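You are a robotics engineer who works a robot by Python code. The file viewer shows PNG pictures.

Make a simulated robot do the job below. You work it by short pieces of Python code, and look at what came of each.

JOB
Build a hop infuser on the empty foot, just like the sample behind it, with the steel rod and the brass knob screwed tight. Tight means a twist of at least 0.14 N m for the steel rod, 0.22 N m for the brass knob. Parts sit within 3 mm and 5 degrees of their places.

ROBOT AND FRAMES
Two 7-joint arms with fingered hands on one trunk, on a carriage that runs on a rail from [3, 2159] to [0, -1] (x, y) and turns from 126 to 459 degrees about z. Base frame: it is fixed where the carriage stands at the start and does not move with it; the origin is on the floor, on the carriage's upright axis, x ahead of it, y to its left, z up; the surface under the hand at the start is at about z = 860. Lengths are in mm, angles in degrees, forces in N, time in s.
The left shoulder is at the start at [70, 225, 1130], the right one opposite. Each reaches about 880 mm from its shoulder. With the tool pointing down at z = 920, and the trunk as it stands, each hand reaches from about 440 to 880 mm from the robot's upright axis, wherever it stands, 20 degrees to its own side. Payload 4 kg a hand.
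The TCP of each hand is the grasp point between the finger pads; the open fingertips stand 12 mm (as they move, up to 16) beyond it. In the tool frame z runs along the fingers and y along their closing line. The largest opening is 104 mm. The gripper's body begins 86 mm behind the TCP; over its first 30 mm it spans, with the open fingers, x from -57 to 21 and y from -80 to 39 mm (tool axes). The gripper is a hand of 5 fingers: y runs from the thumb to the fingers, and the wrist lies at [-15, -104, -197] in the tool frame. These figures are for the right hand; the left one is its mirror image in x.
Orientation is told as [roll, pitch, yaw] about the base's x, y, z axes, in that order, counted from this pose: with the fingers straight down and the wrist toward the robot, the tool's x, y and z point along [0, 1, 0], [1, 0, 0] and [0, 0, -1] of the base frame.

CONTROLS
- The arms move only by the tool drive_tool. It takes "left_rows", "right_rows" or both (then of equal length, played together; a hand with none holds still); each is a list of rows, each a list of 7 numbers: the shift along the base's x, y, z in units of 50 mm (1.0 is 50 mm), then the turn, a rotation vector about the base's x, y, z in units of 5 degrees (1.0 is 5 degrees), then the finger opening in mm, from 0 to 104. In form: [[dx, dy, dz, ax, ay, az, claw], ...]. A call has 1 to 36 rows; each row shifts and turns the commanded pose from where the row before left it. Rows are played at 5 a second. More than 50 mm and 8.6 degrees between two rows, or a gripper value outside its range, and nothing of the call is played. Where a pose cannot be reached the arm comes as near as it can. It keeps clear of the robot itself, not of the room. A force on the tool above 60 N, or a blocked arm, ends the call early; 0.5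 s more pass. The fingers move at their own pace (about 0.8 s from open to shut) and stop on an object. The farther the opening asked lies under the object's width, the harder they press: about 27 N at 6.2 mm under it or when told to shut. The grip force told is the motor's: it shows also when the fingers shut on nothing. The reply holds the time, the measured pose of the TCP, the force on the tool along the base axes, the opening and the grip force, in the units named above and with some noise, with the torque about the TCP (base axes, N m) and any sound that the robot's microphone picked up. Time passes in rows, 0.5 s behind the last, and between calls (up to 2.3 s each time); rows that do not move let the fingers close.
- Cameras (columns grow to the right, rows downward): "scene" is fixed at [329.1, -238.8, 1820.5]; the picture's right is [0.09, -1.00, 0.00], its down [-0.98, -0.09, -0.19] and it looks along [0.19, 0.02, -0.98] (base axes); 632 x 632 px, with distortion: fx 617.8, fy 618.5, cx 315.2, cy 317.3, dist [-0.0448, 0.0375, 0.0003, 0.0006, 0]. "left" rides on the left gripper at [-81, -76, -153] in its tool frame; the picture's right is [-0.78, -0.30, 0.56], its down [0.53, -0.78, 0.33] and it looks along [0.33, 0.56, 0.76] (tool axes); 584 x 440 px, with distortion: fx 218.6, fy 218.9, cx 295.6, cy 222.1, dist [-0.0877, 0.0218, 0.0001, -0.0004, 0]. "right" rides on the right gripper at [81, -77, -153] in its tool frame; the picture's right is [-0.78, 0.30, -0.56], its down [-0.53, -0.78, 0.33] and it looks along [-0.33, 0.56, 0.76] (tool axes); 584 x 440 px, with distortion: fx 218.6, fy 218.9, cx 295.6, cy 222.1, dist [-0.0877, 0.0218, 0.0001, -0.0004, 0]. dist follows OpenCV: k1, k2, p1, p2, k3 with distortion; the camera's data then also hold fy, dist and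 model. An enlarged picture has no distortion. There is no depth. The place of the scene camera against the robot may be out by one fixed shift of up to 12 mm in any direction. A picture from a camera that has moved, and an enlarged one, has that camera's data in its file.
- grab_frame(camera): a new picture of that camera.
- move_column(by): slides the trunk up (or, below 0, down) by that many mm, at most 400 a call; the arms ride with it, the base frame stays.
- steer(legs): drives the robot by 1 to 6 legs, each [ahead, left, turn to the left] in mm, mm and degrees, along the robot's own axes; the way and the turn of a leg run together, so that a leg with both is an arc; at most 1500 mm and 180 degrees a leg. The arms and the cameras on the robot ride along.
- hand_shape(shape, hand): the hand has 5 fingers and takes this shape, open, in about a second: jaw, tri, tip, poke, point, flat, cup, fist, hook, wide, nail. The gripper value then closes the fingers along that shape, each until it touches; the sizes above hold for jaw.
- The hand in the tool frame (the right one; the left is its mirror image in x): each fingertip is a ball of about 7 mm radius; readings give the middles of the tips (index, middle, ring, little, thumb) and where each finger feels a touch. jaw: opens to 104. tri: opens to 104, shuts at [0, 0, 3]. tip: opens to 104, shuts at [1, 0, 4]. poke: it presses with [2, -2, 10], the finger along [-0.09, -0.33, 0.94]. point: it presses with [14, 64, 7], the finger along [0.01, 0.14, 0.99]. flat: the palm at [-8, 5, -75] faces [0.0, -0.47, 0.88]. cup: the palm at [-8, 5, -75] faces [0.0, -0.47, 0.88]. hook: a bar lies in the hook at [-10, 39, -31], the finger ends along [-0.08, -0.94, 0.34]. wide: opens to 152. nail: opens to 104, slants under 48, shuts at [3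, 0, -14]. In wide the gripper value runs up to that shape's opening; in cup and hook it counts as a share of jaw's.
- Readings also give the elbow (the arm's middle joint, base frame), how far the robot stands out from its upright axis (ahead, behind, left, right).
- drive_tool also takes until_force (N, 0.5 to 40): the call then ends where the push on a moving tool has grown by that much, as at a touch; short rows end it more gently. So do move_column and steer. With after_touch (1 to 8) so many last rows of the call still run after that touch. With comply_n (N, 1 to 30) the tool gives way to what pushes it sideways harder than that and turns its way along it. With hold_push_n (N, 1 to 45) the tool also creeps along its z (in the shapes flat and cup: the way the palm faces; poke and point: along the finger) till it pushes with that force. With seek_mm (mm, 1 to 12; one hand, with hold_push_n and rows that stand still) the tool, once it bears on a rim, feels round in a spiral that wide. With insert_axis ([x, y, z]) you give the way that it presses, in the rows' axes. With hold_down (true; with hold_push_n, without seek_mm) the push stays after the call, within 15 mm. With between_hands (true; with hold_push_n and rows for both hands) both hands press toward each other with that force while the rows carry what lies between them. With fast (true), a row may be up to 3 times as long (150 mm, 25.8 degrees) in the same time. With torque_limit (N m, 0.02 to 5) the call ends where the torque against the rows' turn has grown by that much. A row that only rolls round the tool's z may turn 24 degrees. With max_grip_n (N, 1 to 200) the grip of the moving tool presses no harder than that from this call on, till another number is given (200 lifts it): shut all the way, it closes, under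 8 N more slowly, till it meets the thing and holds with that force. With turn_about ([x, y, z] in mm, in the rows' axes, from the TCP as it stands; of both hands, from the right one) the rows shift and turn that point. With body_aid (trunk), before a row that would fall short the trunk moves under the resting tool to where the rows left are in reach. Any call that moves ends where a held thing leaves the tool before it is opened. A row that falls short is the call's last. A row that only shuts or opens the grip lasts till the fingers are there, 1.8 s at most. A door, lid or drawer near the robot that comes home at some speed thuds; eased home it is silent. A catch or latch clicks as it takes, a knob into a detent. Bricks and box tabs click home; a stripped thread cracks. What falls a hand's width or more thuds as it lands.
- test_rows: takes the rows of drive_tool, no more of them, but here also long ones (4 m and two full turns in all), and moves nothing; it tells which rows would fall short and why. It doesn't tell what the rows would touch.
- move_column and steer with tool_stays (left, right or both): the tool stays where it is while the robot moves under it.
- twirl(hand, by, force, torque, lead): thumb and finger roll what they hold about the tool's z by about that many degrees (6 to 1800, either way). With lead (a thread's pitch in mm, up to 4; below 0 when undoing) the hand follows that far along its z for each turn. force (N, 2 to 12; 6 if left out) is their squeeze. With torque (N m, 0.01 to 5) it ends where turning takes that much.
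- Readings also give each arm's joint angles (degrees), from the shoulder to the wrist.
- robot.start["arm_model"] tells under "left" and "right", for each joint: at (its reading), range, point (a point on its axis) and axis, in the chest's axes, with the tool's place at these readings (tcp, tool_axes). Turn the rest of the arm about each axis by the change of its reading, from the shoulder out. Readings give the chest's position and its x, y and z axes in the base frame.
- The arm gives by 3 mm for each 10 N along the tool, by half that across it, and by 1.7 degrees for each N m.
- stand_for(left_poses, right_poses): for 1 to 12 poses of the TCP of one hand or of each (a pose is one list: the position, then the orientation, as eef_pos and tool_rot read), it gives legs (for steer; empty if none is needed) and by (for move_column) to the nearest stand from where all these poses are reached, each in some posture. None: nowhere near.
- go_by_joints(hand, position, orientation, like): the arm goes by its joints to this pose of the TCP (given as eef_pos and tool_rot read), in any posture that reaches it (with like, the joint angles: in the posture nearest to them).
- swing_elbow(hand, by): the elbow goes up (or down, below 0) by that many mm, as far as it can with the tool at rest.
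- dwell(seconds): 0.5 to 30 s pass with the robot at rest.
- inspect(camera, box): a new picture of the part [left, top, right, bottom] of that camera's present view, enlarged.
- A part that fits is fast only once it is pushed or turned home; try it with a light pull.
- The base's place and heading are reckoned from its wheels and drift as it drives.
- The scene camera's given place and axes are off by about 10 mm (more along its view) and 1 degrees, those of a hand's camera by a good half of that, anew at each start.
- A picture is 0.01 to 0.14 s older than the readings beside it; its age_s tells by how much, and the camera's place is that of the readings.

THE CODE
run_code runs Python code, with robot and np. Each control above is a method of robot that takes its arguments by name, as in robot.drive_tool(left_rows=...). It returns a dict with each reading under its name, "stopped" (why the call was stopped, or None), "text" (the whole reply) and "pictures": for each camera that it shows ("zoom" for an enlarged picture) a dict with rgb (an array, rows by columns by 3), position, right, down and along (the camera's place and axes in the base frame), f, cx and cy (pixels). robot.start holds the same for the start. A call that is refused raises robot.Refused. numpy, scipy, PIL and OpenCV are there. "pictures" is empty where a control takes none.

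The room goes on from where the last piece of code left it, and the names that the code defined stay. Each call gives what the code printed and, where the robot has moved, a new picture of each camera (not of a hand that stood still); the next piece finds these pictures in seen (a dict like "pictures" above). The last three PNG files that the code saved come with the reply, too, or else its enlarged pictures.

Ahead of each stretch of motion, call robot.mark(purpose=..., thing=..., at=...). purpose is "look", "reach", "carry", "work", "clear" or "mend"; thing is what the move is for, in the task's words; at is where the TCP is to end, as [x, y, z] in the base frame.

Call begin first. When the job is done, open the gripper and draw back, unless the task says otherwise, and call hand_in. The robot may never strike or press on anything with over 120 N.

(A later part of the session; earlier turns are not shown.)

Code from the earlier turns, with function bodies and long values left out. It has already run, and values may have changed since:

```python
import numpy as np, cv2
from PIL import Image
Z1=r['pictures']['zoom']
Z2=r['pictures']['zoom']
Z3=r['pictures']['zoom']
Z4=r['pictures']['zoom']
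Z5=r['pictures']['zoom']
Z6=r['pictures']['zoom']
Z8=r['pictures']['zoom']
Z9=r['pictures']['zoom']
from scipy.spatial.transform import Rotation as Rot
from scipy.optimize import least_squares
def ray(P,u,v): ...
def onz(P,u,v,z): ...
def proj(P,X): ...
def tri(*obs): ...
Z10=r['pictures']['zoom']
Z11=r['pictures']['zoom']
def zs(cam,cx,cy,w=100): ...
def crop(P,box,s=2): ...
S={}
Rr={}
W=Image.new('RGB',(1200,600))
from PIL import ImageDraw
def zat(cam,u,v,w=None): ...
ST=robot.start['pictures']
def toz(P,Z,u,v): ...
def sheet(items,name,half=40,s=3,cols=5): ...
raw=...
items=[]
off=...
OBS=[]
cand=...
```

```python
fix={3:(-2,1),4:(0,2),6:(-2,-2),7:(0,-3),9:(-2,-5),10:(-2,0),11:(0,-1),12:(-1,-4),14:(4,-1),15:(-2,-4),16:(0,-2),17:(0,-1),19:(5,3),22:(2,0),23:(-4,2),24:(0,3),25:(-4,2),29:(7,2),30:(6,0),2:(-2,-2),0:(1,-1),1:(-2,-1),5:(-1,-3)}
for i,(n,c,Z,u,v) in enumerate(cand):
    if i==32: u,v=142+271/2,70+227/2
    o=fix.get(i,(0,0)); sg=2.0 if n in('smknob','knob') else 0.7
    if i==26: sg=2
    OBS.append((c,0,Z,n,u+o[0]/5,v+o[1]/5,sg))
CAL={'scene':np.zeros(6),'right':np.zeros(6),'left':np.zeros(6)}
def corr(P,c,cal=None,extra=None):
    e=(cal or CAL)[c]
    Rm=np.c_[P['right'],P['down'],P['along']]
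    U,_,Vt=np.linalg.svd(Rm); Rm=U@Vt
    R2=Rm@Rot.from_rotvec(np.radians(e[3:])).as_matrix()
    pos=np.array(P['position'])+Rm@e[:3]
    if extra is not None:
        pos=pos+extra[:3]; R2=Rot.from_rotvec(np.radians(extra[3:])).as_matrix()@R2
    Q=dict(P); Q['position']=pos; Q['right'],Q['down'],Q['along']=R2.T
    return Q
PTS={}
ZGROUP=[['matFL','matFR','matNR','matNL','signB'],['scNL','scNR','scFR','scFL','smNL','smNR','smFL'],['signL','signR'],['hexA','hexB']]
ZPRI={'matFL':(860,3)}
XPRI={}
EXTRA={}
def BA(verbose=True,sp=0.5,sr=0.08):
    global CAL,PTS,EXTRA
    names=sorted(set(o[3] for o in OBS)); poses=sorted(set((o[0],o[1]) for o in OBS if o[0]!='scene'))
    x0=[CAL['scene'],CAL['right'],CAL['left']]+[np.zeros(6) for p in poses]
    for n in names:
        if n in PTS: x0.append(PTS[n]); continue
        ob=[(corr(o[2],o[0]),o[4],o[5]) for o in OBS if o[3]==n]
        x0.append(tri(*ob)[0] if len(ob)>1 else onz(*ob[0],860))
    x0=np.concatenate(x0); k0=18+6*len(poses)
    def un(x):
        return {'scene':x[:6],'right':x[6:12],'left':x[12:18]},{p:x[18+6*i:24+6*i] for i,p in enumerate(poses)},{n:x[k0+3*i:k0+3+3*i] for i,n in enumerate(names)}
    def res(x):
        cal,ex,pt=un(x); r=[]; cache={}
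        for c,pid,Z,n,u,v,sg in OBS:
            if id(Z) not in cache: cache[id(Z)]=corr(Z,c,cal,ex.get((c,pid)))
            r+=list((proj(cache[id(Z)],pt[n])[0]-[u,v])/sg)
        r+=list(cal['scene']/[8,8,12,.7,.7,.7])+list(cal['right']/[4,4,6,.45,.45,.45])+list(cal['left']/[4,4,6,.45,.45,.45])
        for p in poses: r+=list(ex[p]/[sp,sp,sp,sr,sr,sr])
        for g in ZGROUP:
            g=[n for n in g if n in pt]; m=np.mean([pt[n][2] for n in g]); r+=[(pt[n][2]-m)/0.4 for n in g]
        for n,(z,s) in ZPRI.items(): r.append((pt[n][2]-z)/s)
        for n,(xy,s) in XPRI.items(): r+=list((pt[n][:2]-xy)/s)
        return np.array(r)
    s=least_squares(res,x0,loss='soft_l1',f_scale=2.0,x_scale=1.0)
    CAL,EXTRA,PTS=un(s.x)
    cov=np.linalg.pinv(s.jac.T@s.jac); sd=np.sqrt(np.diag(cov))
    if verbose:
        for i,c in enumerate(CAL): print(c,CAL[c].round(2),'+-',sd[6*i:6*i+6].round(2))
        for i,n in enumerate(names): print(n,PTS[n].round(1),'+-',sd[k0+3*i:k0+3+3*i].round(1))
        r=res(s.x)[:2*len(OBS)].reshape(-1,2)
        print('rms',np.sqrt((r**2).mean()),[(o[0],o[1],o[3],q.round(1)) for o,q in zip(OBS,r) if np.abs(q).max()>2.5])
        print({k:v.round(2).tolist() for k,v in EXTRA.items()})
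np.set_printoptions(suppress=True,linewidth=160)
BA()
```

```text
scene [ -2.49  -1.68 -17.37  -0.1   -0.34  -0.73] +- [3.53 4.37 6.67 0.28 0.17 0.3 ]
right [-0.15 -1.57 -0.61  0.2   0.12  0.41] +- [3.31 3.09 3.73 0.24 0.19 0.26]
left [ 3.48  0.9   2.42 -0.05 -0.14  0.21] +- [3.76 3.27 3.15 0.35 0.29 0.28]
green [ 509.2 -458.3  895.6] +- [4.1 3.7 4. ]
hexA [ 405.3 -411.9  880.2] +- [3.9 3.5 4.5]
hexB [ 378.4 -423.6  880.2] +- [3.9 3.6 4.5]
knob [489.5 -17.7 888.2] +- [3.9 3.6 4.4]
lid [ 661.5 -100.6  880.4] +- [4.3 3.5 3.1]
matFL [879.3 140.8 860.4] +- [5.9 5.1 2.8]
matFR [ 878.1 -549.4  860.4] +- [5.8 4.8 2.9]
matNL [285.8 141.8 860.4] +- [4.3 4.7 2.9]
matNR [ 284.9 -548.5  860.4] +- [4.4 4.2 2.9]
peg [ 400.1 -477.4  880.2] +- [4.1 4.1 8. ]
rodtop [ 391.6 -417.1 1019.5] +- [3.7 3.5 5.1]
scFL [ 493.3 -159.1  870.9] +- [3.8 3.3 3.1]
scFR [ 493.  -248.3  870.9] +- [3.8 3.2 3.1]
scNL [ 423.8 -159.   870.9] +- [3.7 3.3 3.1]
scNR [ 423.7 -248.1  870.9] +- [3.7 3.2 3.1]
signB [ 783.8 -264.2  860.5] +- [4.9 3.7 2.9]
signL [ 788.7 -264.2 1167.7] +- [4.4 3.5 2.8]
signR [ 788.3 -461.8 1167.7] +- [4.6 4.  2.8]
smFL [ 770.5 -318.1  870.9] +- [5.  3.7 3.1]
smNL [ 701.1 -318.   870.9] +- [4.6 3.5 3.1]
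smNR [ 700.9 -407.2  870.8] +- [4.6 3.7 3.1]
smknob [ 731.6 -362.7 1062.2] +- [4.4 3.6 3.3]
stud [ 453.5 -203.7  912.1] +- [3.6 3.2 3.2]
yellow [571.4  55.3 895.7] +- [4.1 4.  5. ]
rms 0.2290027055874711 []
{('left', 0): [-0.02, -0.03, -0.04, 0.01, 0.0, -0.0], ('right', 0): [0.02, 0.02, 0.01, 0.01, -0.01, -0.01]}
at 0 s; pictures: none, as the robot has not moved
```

```python
from scipy.ndimage import map_coordinates, gaussian_filter
def circ(c,r,n=72,nrm=None,a0=0,a1=360):
    a=np.radians(np.linspace(a0,a1,n,endpoint=(a1-a0<360))); pts=np.c_[np.cos(a),np.sin(a),0*a]*r
    if nrm is not None:
        nrm=np.array(nrm,float)/np.linalg.norm(nrm); Rn=Rot.align_vectors([nrm],[[0,0,1]])[0]; pts=Rn.apply(pts)
    return pts+np.array(c,float)
def edges(P,c,r,win=2.0,n=72,nrm=None,a0=0,a1=360,thr=2.0):
    img=gaussian_filter(P['rgb'].astype(float),(0.8,0.8,0)); ds=np.linspace(-win,win,41)
    uv=np.stack([proj(P,circ(c,r+d,n,nrm,a0,a1)) for d in ds],1)
    prof=np.stack([map_coordinates(img[...,k],[uv[...,1],uv[...,0]],order=1,mode='nearest') for k in range(3)],-1)
    g=np.linalg.norm(np.gradient(prof,axis=1),axis=-1); out=[]
    H,W=img.shape[:2]
    for i in range(n):
        j=np.argmax(g[i]); step=np.linalg.norm(uv[i,1]-uv[i,0])
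        if 0<j<40 and g[i,j]/step>thr and 2<uv[i,j,0]<W-3 and 2<uv[i,j,1]<H-3:
            a,b,cc=g[i,j-1:j+2]; t=0.5*(a-cc)/(a-2*b+cc-1e-9); out.append(uv[i,j]+t*(uv[i,j+1]-uv[i,j-1])/2)
    return np.array(out)
def rays(P,uv):
    o=np.array(P['position']); return o,np.array([ray(P,u,v)[1] for u,v in uv])
def fitc(views,c,r,free='xyzr',wins=(3,1.5,0.8),nrm=None,thr=2.0):
    p=np.array([*c,r,*( (nrm[0]/nrm[2],nrm[1]/nrm[2]) if nrm is not None else (0,0))],float); idx=['xyzrab'.index(k) for k in free]
    for w in wins:
        E=[]
        for V in views:
            P,a0,a1=V if isinstance(V,tuple) else (V,0,360)
            e=edges(P,p[:3],p[3],w,nrm=[p[4],p[5],1],a0=a0,a1=a1,thr=thr)
            if len(e): E.append(rays(P,e))
        def res(x):
            q=p.copy(); q[idx]=x; nn=np.array([q[4],q[5],1]); out=[]
            for o,D in E:
                X=o+D*(((q[:3]-o)@nn)/(D@nn))[:,None]; out.append(np.linalg.norm(X-q[:3],axis=1)-q[3])
            return np.concatenate(out)
        s=least_squares(res,p[idx],loss='cauchy',f_scale=0.25); p[idx]=s.x
    rr=res(s.x)
    return (p if 'a' in free else p[:4]).round(2),round(float(np.median(np.abs(rr))),2),len(rr)
def over(P,circles,s=2,box=None,pts=()):
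    im=Image.fromarray(P['rgb']); box=box or (0,0,im.width,im.height); im=im.crop(box); im=im.resize((int(im.width*s),int(im.height*s)),Image.LANCZOS); d=ImageDraw.Draw(im)
    cols=[(255,0,255),(0,255,0),(0,255,255),(255,128,0),(255,255,0),(255,255,255)]
    for i,c in enumerate(circles):
        uv=(proj(P,circ(c[:3],c[3],48,c[4] if len(c)>4 else None))+0.5-box[:2])*s
        for u,v in uv: d.ellipse([u-1,v-1,u+1,v+1],fill=cols[i%6])
    for X in pts:
        u,v=(proj(P,X)[0]+0.5-box[:2])*s; d.line([u-5,v,u+5,v],fill=(255,0,0)); d.line([u,v-5,u,v+5],fill=(255,0,0))
    return im
cs=lambda P:corr(P,'scene'); cr=lambda P:corr(P,'right'); cl=lambda P:corr(P,'left')
print('foot rim out',fitc([cs(S['foot']),cr(Rr['foot'])],[453.5,-203.7,912],38))
print('foot rim in',fitc([cs(S['foot']),cr(Rr['foot'])],[453.5,-203.7,912],30))
print('green',fitc([cs(S['green']),cr(Rr['green'])],PTS['green'],23),fitc([cs(S['green']),cr(Rr['green'])],PTS['green'],6.5,wins=(1.5,.8)))
print('yellow',fitc([cs(S['yellow']),cl(Z9)],PTS['yellow'],23),fitc([cs(S['yellow']),cl(Z9)],PTS['yellow'],6.5,wins=(1.5,.8)))
print('lid',fitc([cs(S['lid']),cl(Z9),cr(Rr['lid'])],PTS['lid'],29,thr=.7),fitc([cs(S['lid']),cl(Z9)],PTS['lid'],7,wins=(1.5,.8),thr=.7))
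p=onz(cs(S['sieveA']),316,316,866); print('sieveA',fitc([cs(S['sieveA'])],p,24,'xyr'),fitc([cs(S['sieveA'])],p,6.5,'xyr'))
p=tri((cs(Z3),438,121),(cr(Z8),481,124))[0]; print('sieveB',p,fitc([cs(S['gask']),cr(Rr['gask'])],p,24))
p=tri((cs(Z3),414,160),(cr(Z8),453,133))[0]; print('gask',p,fitc([cs(S['gask']),cr(Rr['gask'])],p,29,'xyzrab'),fitc([cs(S['gask']),cr(Rr['gask'])],p,21,'xyzrab'))
p=tri((cs(Z6),356,270),(cl(Z9),384,186),(cr(Rr['glass']),249,115))[0]; print('glass',p,fitc([cs(S['glass']),cr(Rr['glass']),cl(Z9)],p,28,thr=1))
print('knob',fitc([cs(S['knob']),cl(Z9)],PTS['knob'],16))
print('rodtop',fitc([cs(S['rod']),cr(Rr['rod'])],PTS['rodtop'],3,wins=(1,.6)))
print('stud',fitc([cs(S['foot']),cr(Rr['foot'])],PTS['stud'],3,wins=(1,.6)))
print('hex across corners',np.linalg.norm(PTS['hexA']-PTS['hexB']),(PTS['hexA']+PTS['hexB'])/2)
print('shoulder',tri((cs(S['rod']),166+422/2,166+290/2),(cr(Rr['rod']),142+412/2,70+256/2)))
```

```text
foot rim out (array([ 453.86, -203.46,  911.11,   37.06]), 0.14, 135)
foot rim in (array([ 453.47, -203.68,  911.33,   30.37]), 0.05, 144)
green (array([ 509.16, -458.25,  895.9 ,   23.53]), 0.09, 140) (array([ 509.24, -458.32,  895.59,    6.88]), 0.05, 144)
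yellow (array([571.44,  55.28, 895.42,  23.58]), 0.08, 144) (array([571.6 ,  55.41, 894.94,   6.91]), 0.06, 144)
lid (array([ 661.57, -100.58,  878.85,   29.48]), 0.08, 189) (array([ 661.63, -100.61,  880.87,    7.53]), 0.2, 136)
sieveA (array([ 340.46, -131.11,  866.  ,   24.03]), 0.02, 72) (array([ 340.46, -131.09,  866.  ,    6.79]), 0.02, 72)
sieveB [ 562.3 -252.1  869.6] (array([ 562.54, -252.03,  869.45,   23.97]), 0.05, 122)
gask [ 546.4 -244.7  872. ] (array([ 546.74, -244.65,  872.1 ,   28.65,   -0.24,    0.11]), 0.08, 140) (array([ 546.71, -244.61,  871.88,   20.71,   -0.27,    0.12]), 0.1, 142)
glass [566.  -70.3 980. ] (array([567.87, -69.17, 978.07,  28.83]), 0.19, 192)
knob (array([490.05, -16.97, 887.64,  16.41]), 0.29, 131)
rodtop (array([ 391.82, -417.73, 1016.52,    2.97]), 0.03, 144)
stud (array([ 453.47, -203.67,  911.35,    2.98]), 0.05, 144)
hex across corners 29.286596485943747 [ 391.86322192 -417.79396031  880.17393988]
shoulder (array([ 391.8, -417.8,  999. ]), [0.2, 0.2])
at 0 s; pictures: none, as the robot has not moved
```

```python
SC=np.array([PTS['smknob'][0],PTS['smknob'][1]])
print(SC, (PTS['smNL']+PTS['smNR'])/2+ (PTS['stud']-(PTS['scNL']+PTS['scNR'])/2))
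v=[(cs(Z10),120,220),(cr(Z11),130,230)]
for z in [913,922,957,992,1001]:
    print(z,fitc(v,[*SC,z],24,'z',wins=(1.5,.8),thr=.5))
print('rim',fitc([(cs(Z10),100,260),(cr(Z11),100,260)],[*SC,911.3],30.3,'xyz',wins=(1.5,.8),thr=.5))
print('lid top',fitc([cs(Z10),cr(Z11)],[*SC,1034],29,'xyzr',wins=(2,.8),thr=.5))
print('floor',fitc([(cs(S['foot']),-60,60),(cr(Rr['foot']),-10,100)],[453.5,-203.7,902],30.3,'z',wins=(2,.8),thr=.3))
over(cr(Z11),[(*SC,z,24) for z in [913,922,957,992,1001]]+[(*SC,1022.5,29),(*SC,1034.5,29.5),(*SC,905,29)],s=2).save('a.png')
over(cr(Rr['foot']),[(453.5,-203.7,901,30.3),(453.5,-203.7,901,4),(453.5,-203.7,911.3,38)],s=2).save('b.png')
# hex bottom / board top
P=cr(Rr['rod']); Q=cs(S['rod'])
print('hex bottom',tri((Q,166+68/2,166+321/2),(P,142+164/2,70+280/2)),'hex top',tri((Q,166+92/2,166+317/2),(P,142+168/2,70+364/2)),tri((Q,166+68/2,166+321/2),(P,142+153/2,70+369/2)))
print('board',tri((cs(Z4),58,311),(cr(Z5),176,89)),tri((cs(Z4),578,363),(cr(Z5),485,236)),tri((cs(Z4),567,608),(cr(Z5),415,391)),tri((cs(Z4),40,556),(cr(Z5),59,252)))
```

```text
[ 731.58163314 -362.65775172] [ 730.71323739 -362.75750911  912.0591986 ]
913 (array([ 731.58, -362.66,  914.86,   24.  ]), 0.21, 140)
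922 (array([ 731.58, -362.66,  924.25,   24.  ]), 0.21, 77)
957 (array([ 731.58, -362.66,  956.24,   24.  ]), 0.35, 97)
992 (array([ 731.58, -362.66,  991.48,   24.  ]), 0.39, 101)
1001 (array([ 731.58, -362.66, 1000.77,   24.  ]), 0.26, 141)
rim (array([ 731.92, -363.03,  910.56,   30.3 ]), 0.14, 126)
lid top (array([ 730.78, -362.9 , 1036.87,   29.45]), 0.08, 134)
floor (array([ 453.5 , -203.7 ,  898.25,   30.3 ]), 0.43, 140)
hex bottom (array([ 393.2, -402.8,  866.2]), [0.4, 0.4]) hex top (array([ 395.2, -420.1,  775.7]), [5.6, 5.6]) (array([ 394.8, -419.1,  763.1]), [5.9, 5.9])
board (array([ 439.5, -344.2,  860.4]), [0.2, 0.2]) (array([ 439.9, -513.9,  860.9]), [0.3, 0.3]) (array([ 360.3, -507.9,  882.1]), [0.3, 0.3]) (array([ 360. , -344.5,  861.7]), [0.0, 0.0])
at 0 s; pictures: a.png, b.png
```

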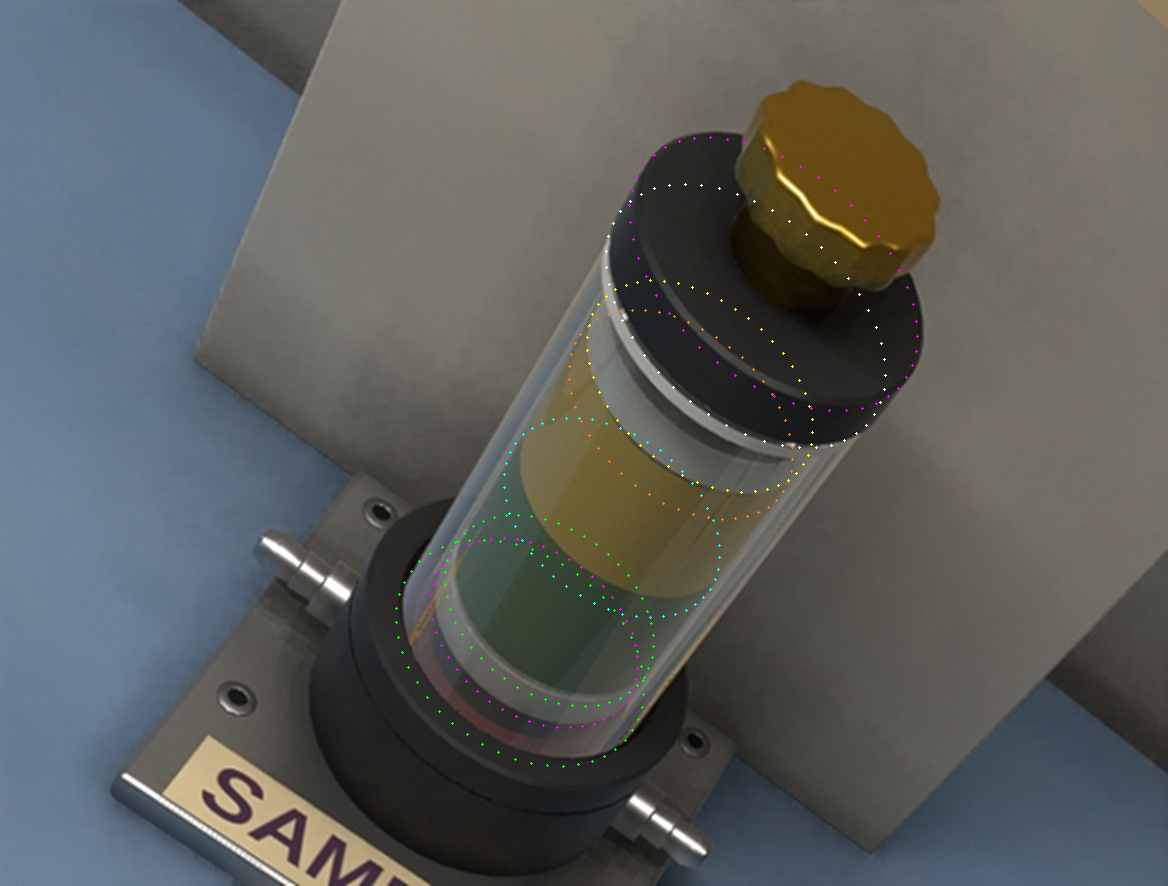

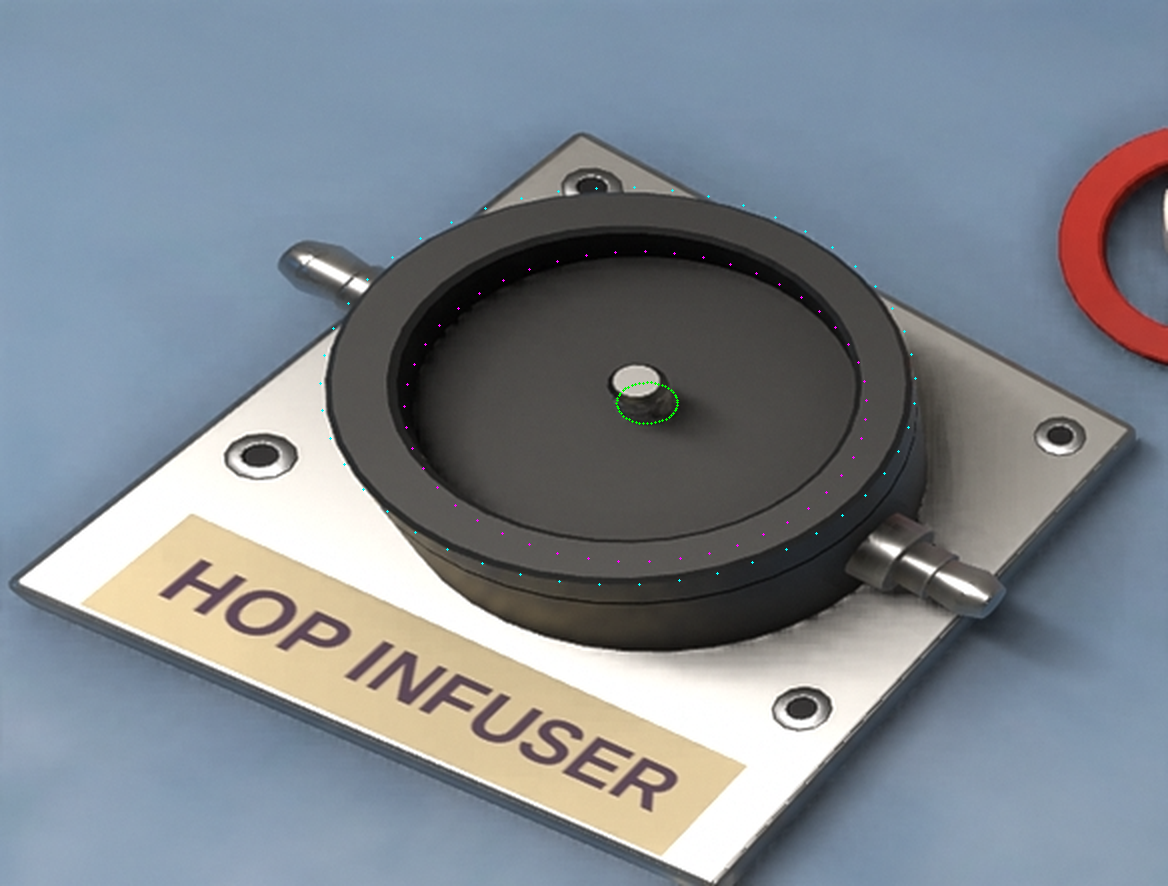

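```python
R0=np.array([[0,1,0],[1,0,0],[0,0,-1.]]).T
def Rof(rpy): return Rot.from_euler('xyz',rpy,degrees=True).as_matrix()@R0
def rpyof(R): return Rot.from_matrix(R@R0.T).as_euler('xyz',degrees=True)
def ori(yaw,tilt=0,hand='right'):
    # tilt>0: thumb/index side (camera side) goes up so that a rod passes beside the palm
    s=1 if hand=='right' else -1
    return Rot.from_euler('z',yaw,degrees=True).as_matrix()@Rot.from_euler('x',s*tilt,degrees=True).as_matrix()@R0
print(ori(0,25).T@[0,0,1], ori(0,25,'left').T@[0,0,1])
LAST=dict(robot.start)
def pose(h): return np.array(LAST[h+'_eef_pos'],float),Rof(LAST[h+'_tool_rot'])
def seg(p0,Ra,p1,Rb,g,n=1):
    d=(np.array(p1)-p0)/50/n; w=np.degrees(Rot.from_matrix(Rb@Ra.T).as_rotvec())/5/n
    return [[*d,*w,g]]*n
def test(h,poses,g=80):
    p,R=pose(h); rows=[]
    for q,Q in poses: rows+=seg(p,R,q,Q,g); p,R=np.array(q,float),Q
    r=robot.test_rows(**{h+'_rows':[list(map(float,x)) for x in rows]}); return r
FOOT=np.array([453.5,-203.7])
r=test('right',[((546.7,-244.6,960),ori(65,-15)),((546.7,-244.6,873),ori(65,-15)),((546.7,-244.6,950),ori(65,0)),((*FOOT,950),ori(50)),((*FOOT,920),ori(50)),((*FOOT,1080),ori(30)),((392,-418,1060),ori(10)),((392,-418,990),ori(10)),((*FOOT,1060),ori(30)),((*FOOT,1025),ori(30))])
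print(r)
PR=[[546.7,-244.6,873,*rpyof(ori(65,-15))],[*FOOT,920,*rpyof(ori(50))],[392,-418,990,*rpyof(ori(10))],[*FOOT,1060,*rpyof(ori(30))],[562,-252,870,*rpyof(ori(60,25))],[*FOOT,1075,*rpyof(ori(60,25))],[*FOOT,923,*rpyof(ori(60,25))],[509,-458,888,*rpyof(ori(30,20))]]
PL=[[571,55,888,*rpyof(ori(-30))],[340,-131,870,*rpyof(ori(-70))],[*FOOT,1090,*rpyof(ori(-70))],[*FOOT,990,*rpyof(ori(-70))],[568,-69,965,*rpyof(ori(-50))],[*FOOT,1175,*rpyof(ori(-70))],[661,-100,875,*rpyof(ori(-30))],[490,-17,882,*rpyof(ori(-50))]]
f=lambda L:[[float(a) for a in x] for x in L]
print(robot.stand_for(right_poses=f(PR))); print(robot.stand_for(left_poses=f(PL))); print(robot.stand_for(right_poses=f(PR),left_poses=f(PL)))
```

```text
[ 0.42261826  0.         -0.90630779] [-0.42261826  0.         -0.90630779]
{'stopped': None, 'text': 'every row is in reach\nright fingertips at the last pose, as now bent (base frame): [[500.0, -169.0, 1021.0], [510.0, -183.0, 1020.0], [518.0, -198.0, 1024.0], [524.0, -212.0, 1043.0], [402.0, -232.0, 1022.0]]', 'every row is in reach': '', 'right fingertips at the last pose, as now bent (base frame)': [[500.0, -169.0, 1021.0], [510.0, -183.0, 1020.0], [518.0, -198.0, 1024.0], [524.0, -212.0, 1043.0], [402.0, -232.0, 1022.0]], 'pictures': {}}
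{'stopped': None, 'text': 'legs: []\nby: 0.0', 'legs': [], 'by': 0.0, 'pictures': {}}
{'stopped': None, 'text': 'legs: [[0.0, 0.0, -15.0]]\nby: 0.0', 'legs': [[0.0, 0.0, -15.0]], 'by': 0.0, 'pictures': {}}
{'stopped': None, 'text': 'legs: []\nby: 0.0', 'legs': [], 'by': 0.0, 'pictures': {}}
at 0 s; pictures: scene
```

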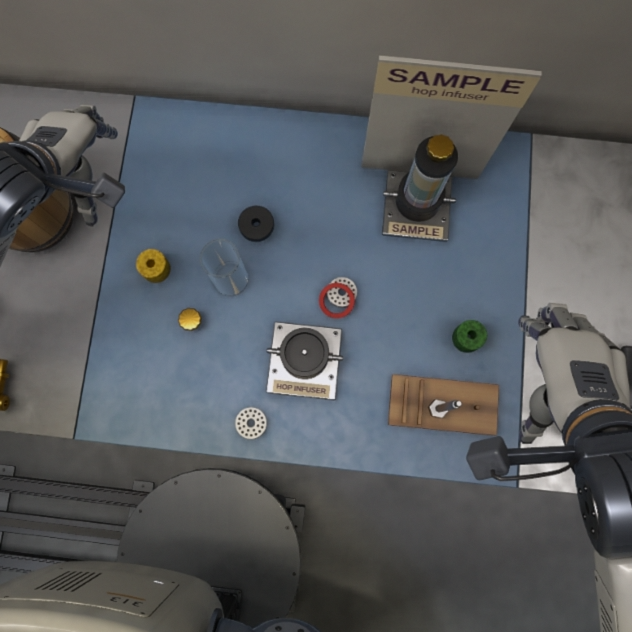

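```python
AM=robot.start['arm_model']
def fk(h,q,chest=None):
    m=AM[h]; chest=np.array(LAST['chest position'] if chest is None else chest,float)
    R=np.eye(3); t=np.zeros(3); pts=[]
    for i in range(7):
        p=np.array(m['point'][i]); a=np.array(m['axis'][i]); a=a/np.linalg.norm(a)
        pts.append(R@p+t+chest)
        Ri=Rot.from_rotvec(a*np.radians(q[i]-m['at'][i])).as_matrix()
        t=t+R@(p-Ri@p); R=R@Ri
    return R@np.array(m['tcp'])+t+chest, R@np.array(m['tool_axes']).T, np.array(pts)
def ik(h,p,R,q0,chest=None,ez=None):
    lo,hi=np.array(AM[h]['range']).T
    def res(q):
        P,Q,pts=fk(h,q,chest); r=list(P-p)+list(300*Rot.from_matrix(Q@R.T).as_rotvec())+list(0.01*(q-q0))
        if ez is not None: r.append(0.03*(pts[3][2]-ez))
        return r
    s=least_squares(res,np.clip(q0,lo+.01,hi-.01),bounds=(lo,hi)); P,Q,pts=fk(h,s.x,chest)
    return s.x,np.linalg.norm(s.fun[:6]),pts
def show(h,lab,p,R,chest=None,q0=None):
    q0=np.array(LAST[h+'_joint angles']) if q0 is None else q0
    print(lab)
    for ez in [900,1000,1100,1200,1300,1400]:
        q,e,pts=ik(h,np.array(p,float),R,q0,chest,ez)
        print('  ',ez,q.round(0),'err',round(e,1),'elbow',pts[3].round(0),'wrist',pts[5].round(0))
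show('right','gasket',(546.7,-244.6,873),ori(65,-15))
show('right','foot',(*FOOT,920),ori(50))
show('right','rod',(392,-418,990),ori(10))
show('right','rod at foot',(*FOOT,1025),ori(40))
show('right','sieve low',(*FOOT,922),ori(60,25))
show('right','sieve high',(*FOOT,1070),ori(60,25))
```

```text
gasket
   900 [ 29.  39. -13. 109.  62. -85. -40.] err 0.0 elbow [ 216. -433.  904.] wrist [ 469. -324. 1067.]
   1000 [ 43.  58. -41. 109.  75. -64. -32.] err 0.0 elbow [ 214. -505.  999.] wrist [ 469. -324. 1067.]
   1100 [ 75.  66. -83. 109.  85. -47. -28.] err 0.0 elbow [ 223. -527. 1092.] wrist [ 469. -324. 1067.]
   1200 [ 113.   61. -131.  109.   98.  -28.  -29.] err 0.0 elbow [ 241. -513. 1189.] wrist [ 469. -324. 1067.]
   1300 [ 124.   54. -147.  109.  110.  -19.  -35.] err 0.0 elbow [ 253. -492. 1234.] wrist [ 469. -324. 1067.]
   1400 [ 124.   54. -147.  109.  110.  -19.  -35.] err 0.1 elbow [ 253. -492. 1234.] wrist [ 469. -324. 1068.]
foot
   900 [ 27.  40. -10. 126.  66. -97.  -6.] err 0.0 elbow [ 208. -439.  903.] wrist [ 398. -293. 1117.]
   1000 [ 39.  60. -31. 126.  76. -75.   1.] err 0.0 elbow [ 196. -513. 1000.] wrist [ 398. -293. 1117.]
   1100 [ 70.  71. -70. 126.  83. -58.   5.] err 0.0 elbow [ 194. -540. 1093.] wrist [ 398. -293. 1117.]
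   1200 [ 119.   68. -126.  126.   90.  -40.    6.] err 0.0 elbow [ 199. -535. 1188.] wrist [ 398. -293. 1117.]
   1300 [ 136.   61. -147.  126.   95.  -29.    5.] err 0.1 elbow [ 205. -516. 1244.] wrist [ 398. -293. 1117.]
   1400 [ 136.   61. -147.  126.   95.  -29.    6.] err 0.2 elbow [ 205. -516. 1244.] wrist [ 398. -293. 1117.]
rod
   900 [ 170.  118. -138.  129.   76.  -94.   10.] err 0.1 elbow [  59. -531.  982.] wrist [ 292. -451. 1187.]
   1000 [ 160.  114. -132.  129.   79.  -88.   12.] err 0.0 elbow [  41. -542. 1010.] wrist [ 292. -451. 1187.]
   1100 [104. 106. -90. 129.  87. -67.  14.] err 0.0 elbow [  -1. -557. 1112.] wrist [ 292. -451. 1187.]
   1200 [ 55. 112. -52. 129.  94. -50.  14.] err 0.0 elbow [ -14. -547. 1203.] wrist [ 292. -451. 1187.]
   1300 [ 28. 125. -38. 129. 106. -31.   9.] err 0.0 elbow [  -3. -511. 1299.] wrist [ 292. -451. 1187.]
   1400 [ 10. 141. -36. 129. 148. -13. -26.] err 0.0 elbow [  41. -446. 1387.] wrist [ 292. -451. 1187.]
rod at foot
   900 [-66. 110.  81. 127.  93. -61.  19.] err 0.1 elbow [ 194. -538. 1182.] wrist [ 383. -282. 1222.]
   1000 [-66. 110.  81. 127.  93. -61.  19.] err 0.1 elbow [ 194. -538. 1182.] wrist [ 383. -282. 1222.]
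   1100 [-66. 110.  81. 127.  93. -61.  19.] err 0.0 elbow [ 194. -538. 1182.] wrist [ 383. -282. 1222.]
   1200 [-53. 111.  67. 127.  96. -56.  19.] err 0.0 elbow [ 187. -535. 1207.] wrist [ 383. -282. 1222.]
   1300 [-24. 123.  30. 127. 107. -38.  14.] err 0.0 elbow [ 165. -504. 1301.] wrist [ 383. -282. 1222.]
   1400 [-13. 143.  10. 127. 142. -19. -13.] err 0.0 elbow [ 152. -425. 1393.] wrist [ 383. -282. 1222.]
sieve low
   900 [  33.   35.   -8.  105.   88. -105.  -11.] err 0.0 elbow [ 238. -417.  904.] wrist [ 485. -343. 1094.]
   1000 [ 45.  56. -36. 105. 105. -82. -14.] err 0.0 elbow [ 223. -500.  999.] wrist [ 485. -343. 1094.]
   1100 [ 75.  66. -77. 105. 120. -65. -21.] err 0.0 elbow [ 223. -527. 1092.] wrist [ 485. -343. 1094.]
   1200 [ 113.   62. -126.  105.  140.  -51.  -35.] err 0.0 elbow [ 233. -518. 1187.] wrist [ 485. -343. 1094.]
   1300 [ 127.   54. -147.  105.  157.  -45.  -48.] err 0.0 elbow [ 245. -495. 1242.] wrist [ 485. -343. 1094.]
   1400 [ 127.   54. -147.  105.  157.  -45.  -48.] err 0.1 elbow [ 245. -495. 1242.] wrist [ 485. -343. 1095.]
sieve high
   900 [-66. 116.  79. 102. 137. -71. -17.] err 0.1 elbow [ 224. -522. 1194.] wrist [ 485. -343. 1242.]
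   1000 [-66. 116.  79. 102. 137. -71. -17.] err 0.1 elbow [ 224. -522. 1194.] wrist [ 485. -343. 1242.]
   1100 [-66. 116.  79. 102. 137. -71. -17.] err 0.0 elbow [ 224. -522. 1194.] wrist [ 485. -343. 1242.]
   1200 [-61. 117.  72. 102. 140. -69. -19.] err 0.0 elbow [ 221. -520. 1206.] wrist [ 485. -343. 1242.]
   1300 [-34. 127.  34. 102. 162. -60. -37.] err 0.0 elbow [ 205. -488. 1299.] wrist [ 485. -343. 1242.]
   1400 [-33. 129.  31. 102. 164. -59. -39.] err 0.1 elbow [ 204. -483. 1307.] wrist [ 485. -343. 1242.]
at 0 s; pictures: none, as the robot has not moved
```

```python
def best(h,p,R,chest,q0=None):
    lo,hi=np.array(AM[h]['range']).T; out=[]
    for q0 in ([np.array(LAST[h+'_joint angles']),np.array([50,40,-40,100,70,-60,0.])] if q0 is None else [q0]):
      for ez in [1050,1150,1250]:
        q,e,pts=ik(h,np.array(p,float),R,q0,chest,ez); out.append((e>1,-np.min(np.minimum(q-lo,hi-q)),q,pts,e))
    out.sort(key=lambda t:t[:2]); b=out[0]
    return f"{b[2].round(0)} err {b[4]:.0f} margin {-b[1]:.0f} elbow {b[3][3].round(0)} wrist {b[3][5].round(0)}"
for cz in [1130,1300]:
    print('trunk',cz)
    for lab,h,p,R in [('yellow','left',(571,55,888),ori(-40)),('sieveA','left',(340,-131,870),ori(-80)),('sieveA','left',(340,-131,870),ori(-50)),('foot hi','left',(*FOOT,1090),ori(-60)),('foot lo','left',(*FOOT,990),ori(-60)),('glass','left',(568,-69,965),ori(-50)),('glass hi','left',(*FOOT,1175),ori(-60)),('lid','left',(661,-100,875),ori(-40)),('knob','left',(490,-17,882),ori(-50)),
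       ('sieveA','right',(340,-131,870),ori(90)),('sieveA','right',(340,-131,870),ori(60)),('gask','right',(546.7,-244.6,873),ori(65,-15)),('rod','right',(392,-418,990),ori(10)),('rod foot','right',(*FOOT,1025),ori(40)),('sieve hi','right',(*FOOT,1070),ori(60,25))]:
        print(' ',lab,h,best(h,p,R,[0,0,cz]))
print(test('left',[((571,55,960),ori(-40)),((571,55,888),ori(-40)),((571,55,1090),ori(-40)),((*FOOT,1090),ori(-60)),((*FOOT,990),ori(-60)),((*FOOT,1090),ori(-60)),((340,-131,1000),ori(-80)),((340,-131,870),ori(-80)),((340,-131,1090),ori(-80)),((*FOOT,1175),ori(-60))])['text'])
```

```text
trunk 1130
  yellow left [ 72.  36. -75. 103.  61. -64.  27.] err 0 margin 41 elbow [ 343.  411. 1048.] wrist [ 501.  134. 1085.]
  sieveA left [ 76.  14. -89. 119.  60. -61.  28.] err 0 margin 25 elbow [ 394.  289. 1048.] wrist [ 337.  -25. 1067.]
  sieveA left [ 76.   9. -92. 124.  43. -79.  67.] err 0 margin 20 elbow [ 399.  258. 1048.] wrist [ 284.  -41. 1067.]
  foot hi left [110.   1. -85.  88.  91. -64.  32.] err 0 margin 24 elbow [ 389.  211. 1247.] wrist [ 414. -106. 1287.]
  foot lo left [ 93.   1. -83.  94.  72. -66.  36.] err 0 margin 24 elbow [ 410.  213. 1148.] wrist [ 414. -106. 1187.]
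  glass left [ 93.  19. -88.  92.  77. -59.  27.] err 0 margin 42 elbow [ 397.  319. 1147.] wrist [ 512.   21. 1162.]
  glass hi left [109.  -3. -70.  79.  89. -79.  27.] err 0 margin 20 elbow [ 387.  189. 1248.] wrist [ 414. -106. 1372.]
  lid left [ 75.   5. -75.  65.  59. -60.  19.] err 0 margin 28 elbow [ 400.  236. 1048.] wrist [ 591.  -21. 1072.]
  knob left [ 74.  31. -80. 113.  58. -65.  33.] err 0 margin 31 elbow [ 360.  383. 1048.] wrist [ 434.   73. 1079.]
  sieveA right [  97.   64. -112.  135.   98.  -42.  -28.] err 0 margin 9 elbow [ 235. -523. 1144.] wrist [ 355. -236. 1067.]
  sieveA right [ 53.  67. -66. 144.  64. -59.  16.] err 3 margin 0 elbow [ 195. -530. 1045.] wrist [ 304. -229. 1067.]
  gask right [  96.   65. -108.  109.   90.  -38.  -28.] err 0 margin 35 elbow [ 231. -525. 1140.] wrist [ 469. -324. 1067.]
  rod right [-34.  70.  57. 129.  82. -81.  13.] err 0 margin 15 elbow [  24. -551. 1042.] wrist [ 292. -451. 1187.]
  rod foot right [ 141.   65. -130.  127.   99.  -49.   18.] err 0 margin 17 elbow [ 178. -528. 1242.] wrist [ 383. -282. 1222.]
  sieve hi right [ 93.  64. -75. 102. 128. -78. -10.] err 0 margin 36 elbow [ 237. -521. 1145.] wrist [ 485. -343. 1242.]
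trunk 1300
  yellow left [ 58.  33. -83.  91.  48. -46.  26.] err 0 margin 53 elbow [ 324.  394. 1147.] wrist [ 501.  134. 1085.]
  sieveA left [ 41.  15. -81. 105.  40. -59.   5.] err 0 margin 38 elbow [ 291.  291. 1049.] wrist [ 337.  -26. 1067.]
  sieveA left [ 41.  12. -89. 110.  16. -70.  47.] err 0 margin 34 elbow [ 293.  279. 1048.] wrist [ 284.  -41. 1067.]
  foot hi left [ 81.   1. -83.  95.  61. -66.  35.] err 0 margin 24 elbow [ 406.  212. 1248.] wrist [ 414. -106. 1287.]
  foot lo left [ 63.   1. -81.  91.  46. -65.  29.] err 0 margin 24 elbow [ 375.  210. 1149.] wrist [ 414. -106. 1187.]
  glass left [  81.   17. -102.   87.   63.  -42.   32.] err 0 margin 40 elbow [ 396.  307. 1246.] wrist [ 512.   21. 1162.]
  glass hi left [ 80.  -3. -68.  93.  62. -81.  30.] err 0 margin 20 elbow [ 405.  190. 1249.] wrist [ 414. -106. 1372.]
  lid left [ 63.  -0. -82.  48.  56. -42.  14.] err 0 margin 23 elbow [ 374.  202. 1147.] wrist [ 591.  -21. 1072.]
  knob left [ 37.  24. -62. 101.  36. -62.  12.] err 0 margin 43 elbow [ 268.  345. 1050.] wrist [ 434.   73. 1079.]
  sieveA right [  8.  44. -36. 119.  67. -70. -49.] err 0 margin 25 elbow [ 120. -453. 1052.] wrist [ 355. -236. 1067.]
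  sieveA right [ -2.  45. -33. 128.  44. -60. -14.] err 0 margin 16 elbow [  77. -458. 1052.] wrist [ 301. -229. 1067.]
  gask right [ 18.  40. -25.  96.  60. -59. -51.] err 0 margin 48 elbow [ 170. -436. 1052.] wrist [ 469. -324. 1067.]
  rod right [ 110.  107. -129.  126.   62.  -42.   19.] err 0 margin 18 elbow [  -3. -555. 1260.] wrist [ 292. -451. 1187.]
  rod foot right [ 16.  40. -12. 128.  54. -87.  -1.] err 0 margin 16 elbow [ 162. -439. 1052.] wrist [ 383. -282. 1222.]
  sieve hi right [ 68.  65. -73. 105. 117. -64. -22.] err 0 margin 39 elbow [ 222. -525. 1246.] wrist [ 485. -343. 1242.]
every row is in reach
left fingertips at the last pose, as now bent (base frame): [[477.0, -257.0, 1172.0], [492.0, -250.0, 1171.0], [508.0, -242.0, 1175.0], [519.0, -232.0, 1194.0], [424.0, -153.0, 1172.0]]
at 0 s; pictures: scene
```

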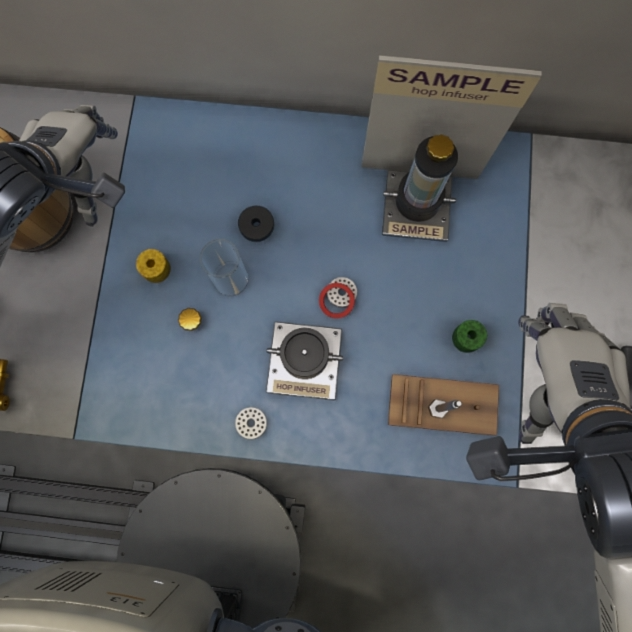

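```python
from scipy.spatial.transform import Slerp
CMD={h:pose(h) for h in('left','right')}; GR={'left':104.,'right':104.}
def upd(r):
    for k,v in r.items():
        if k not in('text','pictures','stopped'): LAST[k]=v
    return r
def brief(r,h):
    keys=[h+'_eef_pos',h+'_tool_rot',h+'_contact_force',h+'_ft_torque',h+'_grip_width',h+'_finger_force',h+'_elbow']
    print('t',r.get('time'),'stopped:',r.get('stopped'),'|',' '.join(f"{k[len(h)+1:]}={r.get(k)}" for k in keys))
    std=set(robot.start.keys())
    for line in r['text'].split('\n'):
        k=line.split(':')[0]
        if k not in std and not k.startswith('left' if h=='right' else 'right'): print('   ',line)
def plan(h,wps,g=None,v=30,w=7,blend=40,nmin=2,gspan=(0,1)):
    p0,Ra=CMD[h]; P=[p0]+[np.array(x[0],float) for x in wps]; Rs=[Ra]+[x[1] for x in wps]
    Q=Rot.from_matrix(np.array(Rs))
    L=[max(np.linalg.norm(P[i+1]-P[i]),np.degrees((Q[i+1]*Q[i].inv()).magnitude())*v/w,1e-3) for i in range(len(wps))]
    s=np.r_[0,np.cumsum(L)]; N=max(int(s[-1]),20); ss=np.linspace(0,s[-1],N+1)
    pp=np.stack([np.interp(ss,s,np.array(P)[:,k]) for k in range(3)],1)
    qq=Slerp(s,Q)(ss).as_quat()
    for i in range(1,len(qq)):
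        if qq[i]@qq[i-1]<0: qq[i]*=-1
    if len(wps)>1 and blend>0:
        k=int(min(blend/(s[-1]/N),N//2))
        if k>0:
            ker=np.hanning(2*k+3)[1:-1]; ker/=ker.sum()
            sm=lambda A:np.stack([np.convolve(np.r_[2*A[0,j]-A[k:0:-1,j],A[:,j],2*A[-1,j]-A[-2:-k-2:-1,j]],ker,'valid') for j in range(A.shape[1])],1)
            pp=sm(pp); qq=sm(qq)
    n=max(nmin,int(np.ceil(s[-1]/v))+2)
    sp=np.minimum(1,np.minimum((np.arange(n)+0.6)/2.2,(n-np.arange(n)-0.4)/2.6)); u=np.r_[0,np.cumsum(sp)]/sp.sum()*s[-1]
    pp=np.stack([np.interp(u,ss,pp[:,k]) for k in range(3)],1); qq=Rot.from_quat(np.stack([np.interp(u,ss,qq[:,k]) for k in range(4)],1))
    g=GR[h] if g is None else g; rows=[]
    for i in range(n):
        t=np.clip(((i+1)/n-gspan[0])/(gspan[1]-gspan[0]),0,1)
        rows.append([*map(float,(pp[i+1]-pp[i])/50),*map(float,np.degrees((qq[i+1]*qq[i].inv()).as_rotvec())/5),float(GR[h]+(g-GR[h])*t)])
    return rows
def play(h,rows,quiet=False,**kw):
    r=upd(robot.drive_tool(**{h+'_rows':rows},**kw))
    p,R=CMD[h]
    for x in rows: p=p+50*np.array(x[:3]); R=Rot.from_rotvec(np.radians(5*np.array(x[3:6]))).as_matrix()@R
    CMD[h]=(p,R); GR[h]=rows[-1][6]
    if r['stopped'] or any(k in kw for k in('hold_push_n','comply_n','turn_about')): CMD[h]=pose(h)
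    if not quiet: brief(r,h); print('    cmd',CMD[h][0].round(1),rpyof(CMD[h][1]).round(1))
    return r
def go(h,wps,g=None,v=30,w=7,blend=40,nmin=2,gspan=(0,1),still=0,**kw):
    rows=plan(h,wps,g,v,w,blend,nmin,gspan); rows+=[[0.]*6+[rows[-1][6]]]*still
    return play(h,rows,**kw)
def mark(p,t,at): robot.mark(purpose=p,thing=t,at=[float(round(a,1)) for a in at])
GK=np.array([546.7,-244.6,871.9]); RG=ori(65,-15)
hov=GK-RG[:,2]*75
mark('reach','red gasket',hov)
r=upd(robot.hand_shape(shape='tri',hand='right')); brief(r,'right'); print(r['right_fingertips'])
GR['right']=r['right_grip_width']
r=go('right',[((490,-310,1090),ori(45,-8)),(hov,RG)],g=80,v=35)
print(r['right_fingertips'],r['right_joint angles'])
```

```text
t 0.9 stopped: None | eef_pos=[413.4, -447.6, 1208.0] tool_rot=[0.0, 0.0, 0.0] contact_force=[0.3, -1.0, -0.2] ft_torque=[0.03, -0.01, -0.02] grip_width=102.0 finger_force=0.1 elbow=[27.5, -533.0, 1271.3]
[[7.2, 58.2, 3.3], [-9.3, 59.3, 4.0], [-25.0, -7.4, -51.2], [-36.7, -9.1, -55.8], [0.1, -59.0, 1.9]]
t 4.2 stopped: None | eef_pos=[529.0, -234.5, 943.9] tool_rot=[-15.1, -0.1, 65.2] contact_force=[-0.3, -0.8, 0.1] ft_torque=[0.0, 0.0, 0.0] grip_width=77.7 finger_force=0.0 elbow=[219.9, -496.9, 1268.1]
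    right joints allow a turn about the tool's z of: [0.0, -110.0]
    cmd [ 529.1 -236.4  944.3] [-15.   0.  65.]
[[8.1, 48.1, 5.1], [-9.4, 43.2, 3.8], [-25.7, -6.9, -55.9], [-36.5, -8.3, -62.0], [-0.8, -39.8, 4.3]] [-43.2, 125.0, 31.7, 114.4, 112.8, -25.9, -32.0]
at 4 s; pictures: scene, right
```

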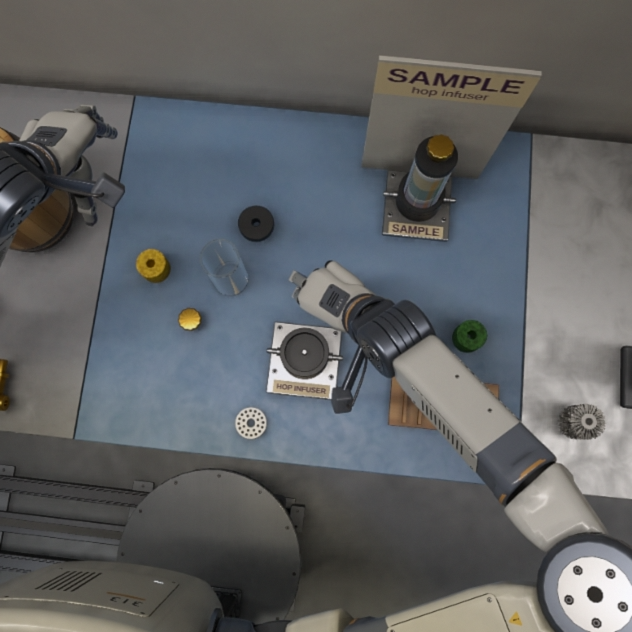

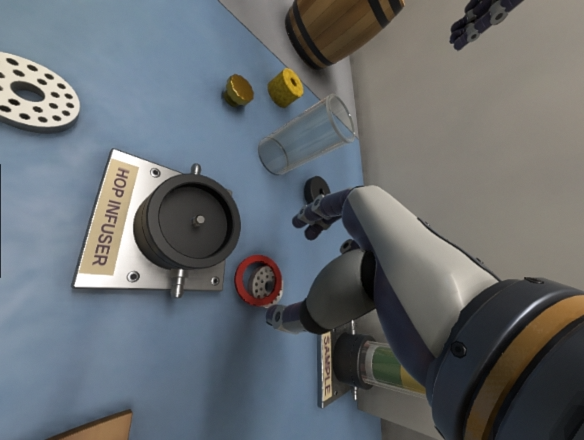

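```python
def zX(cam,X,w=None):
    P=robot.grab_frame(camera=cam)['pictures'][cam]
    u,v=proj(corr(P,cam),X)[0]; return zat(cam,u,v,w)
r=robot.grab_frame(camera='right'); print(r.keys(), r['text']); P1=r['pictures']['right']; print(P1['position'],seen['right']['position'])
PTS['sieveA']=np.array([340.9,-131.6,870.0])
names=['scNL','scNR','scFR','stud','yellow','knob','lid','smNL','smNR','sieveA']
items=[]
for n in names:
    Z=zX('right',PTS[n]); u,v=proj(cr(Z),PTS[n])[0]; items.append((n,Z,u,v))
sheet(items,'a.png',half=40,s=3,cols=5)
Zs=robot.inspect(camera='right',box=[310,310,450,415])['pictures']['zoom']
Image.fromarray(Zs['rgb']).rotate(90,expand=True).resize((886,1168),Image.LANCZOS).save('b.png')
Zg=zX('right',GK); Zl=zX('right',PTS['lid']); Zk=zX('right',(PTS['knob']+PTS['yellow'])/2); Zgl=zX('right',[568,-69,920],130)
W=Image.new('RGB',(1168,886))
for i,Z in enumerate([Zg,Zl,Zk,Zgl]): W.paste(Image.fromarray(Z['rgb']),((i%2)*584,(i//2)*443))
W.save('c.png')
```

```text
dict_keys(['stopped', 'text', 'taken', 'pictures']) taken
[ 389.1 -254.9 1071.1] [ 389.1 -254.9 1071.1]
at 4 s; pictures: a.png, b.png, c.png
```

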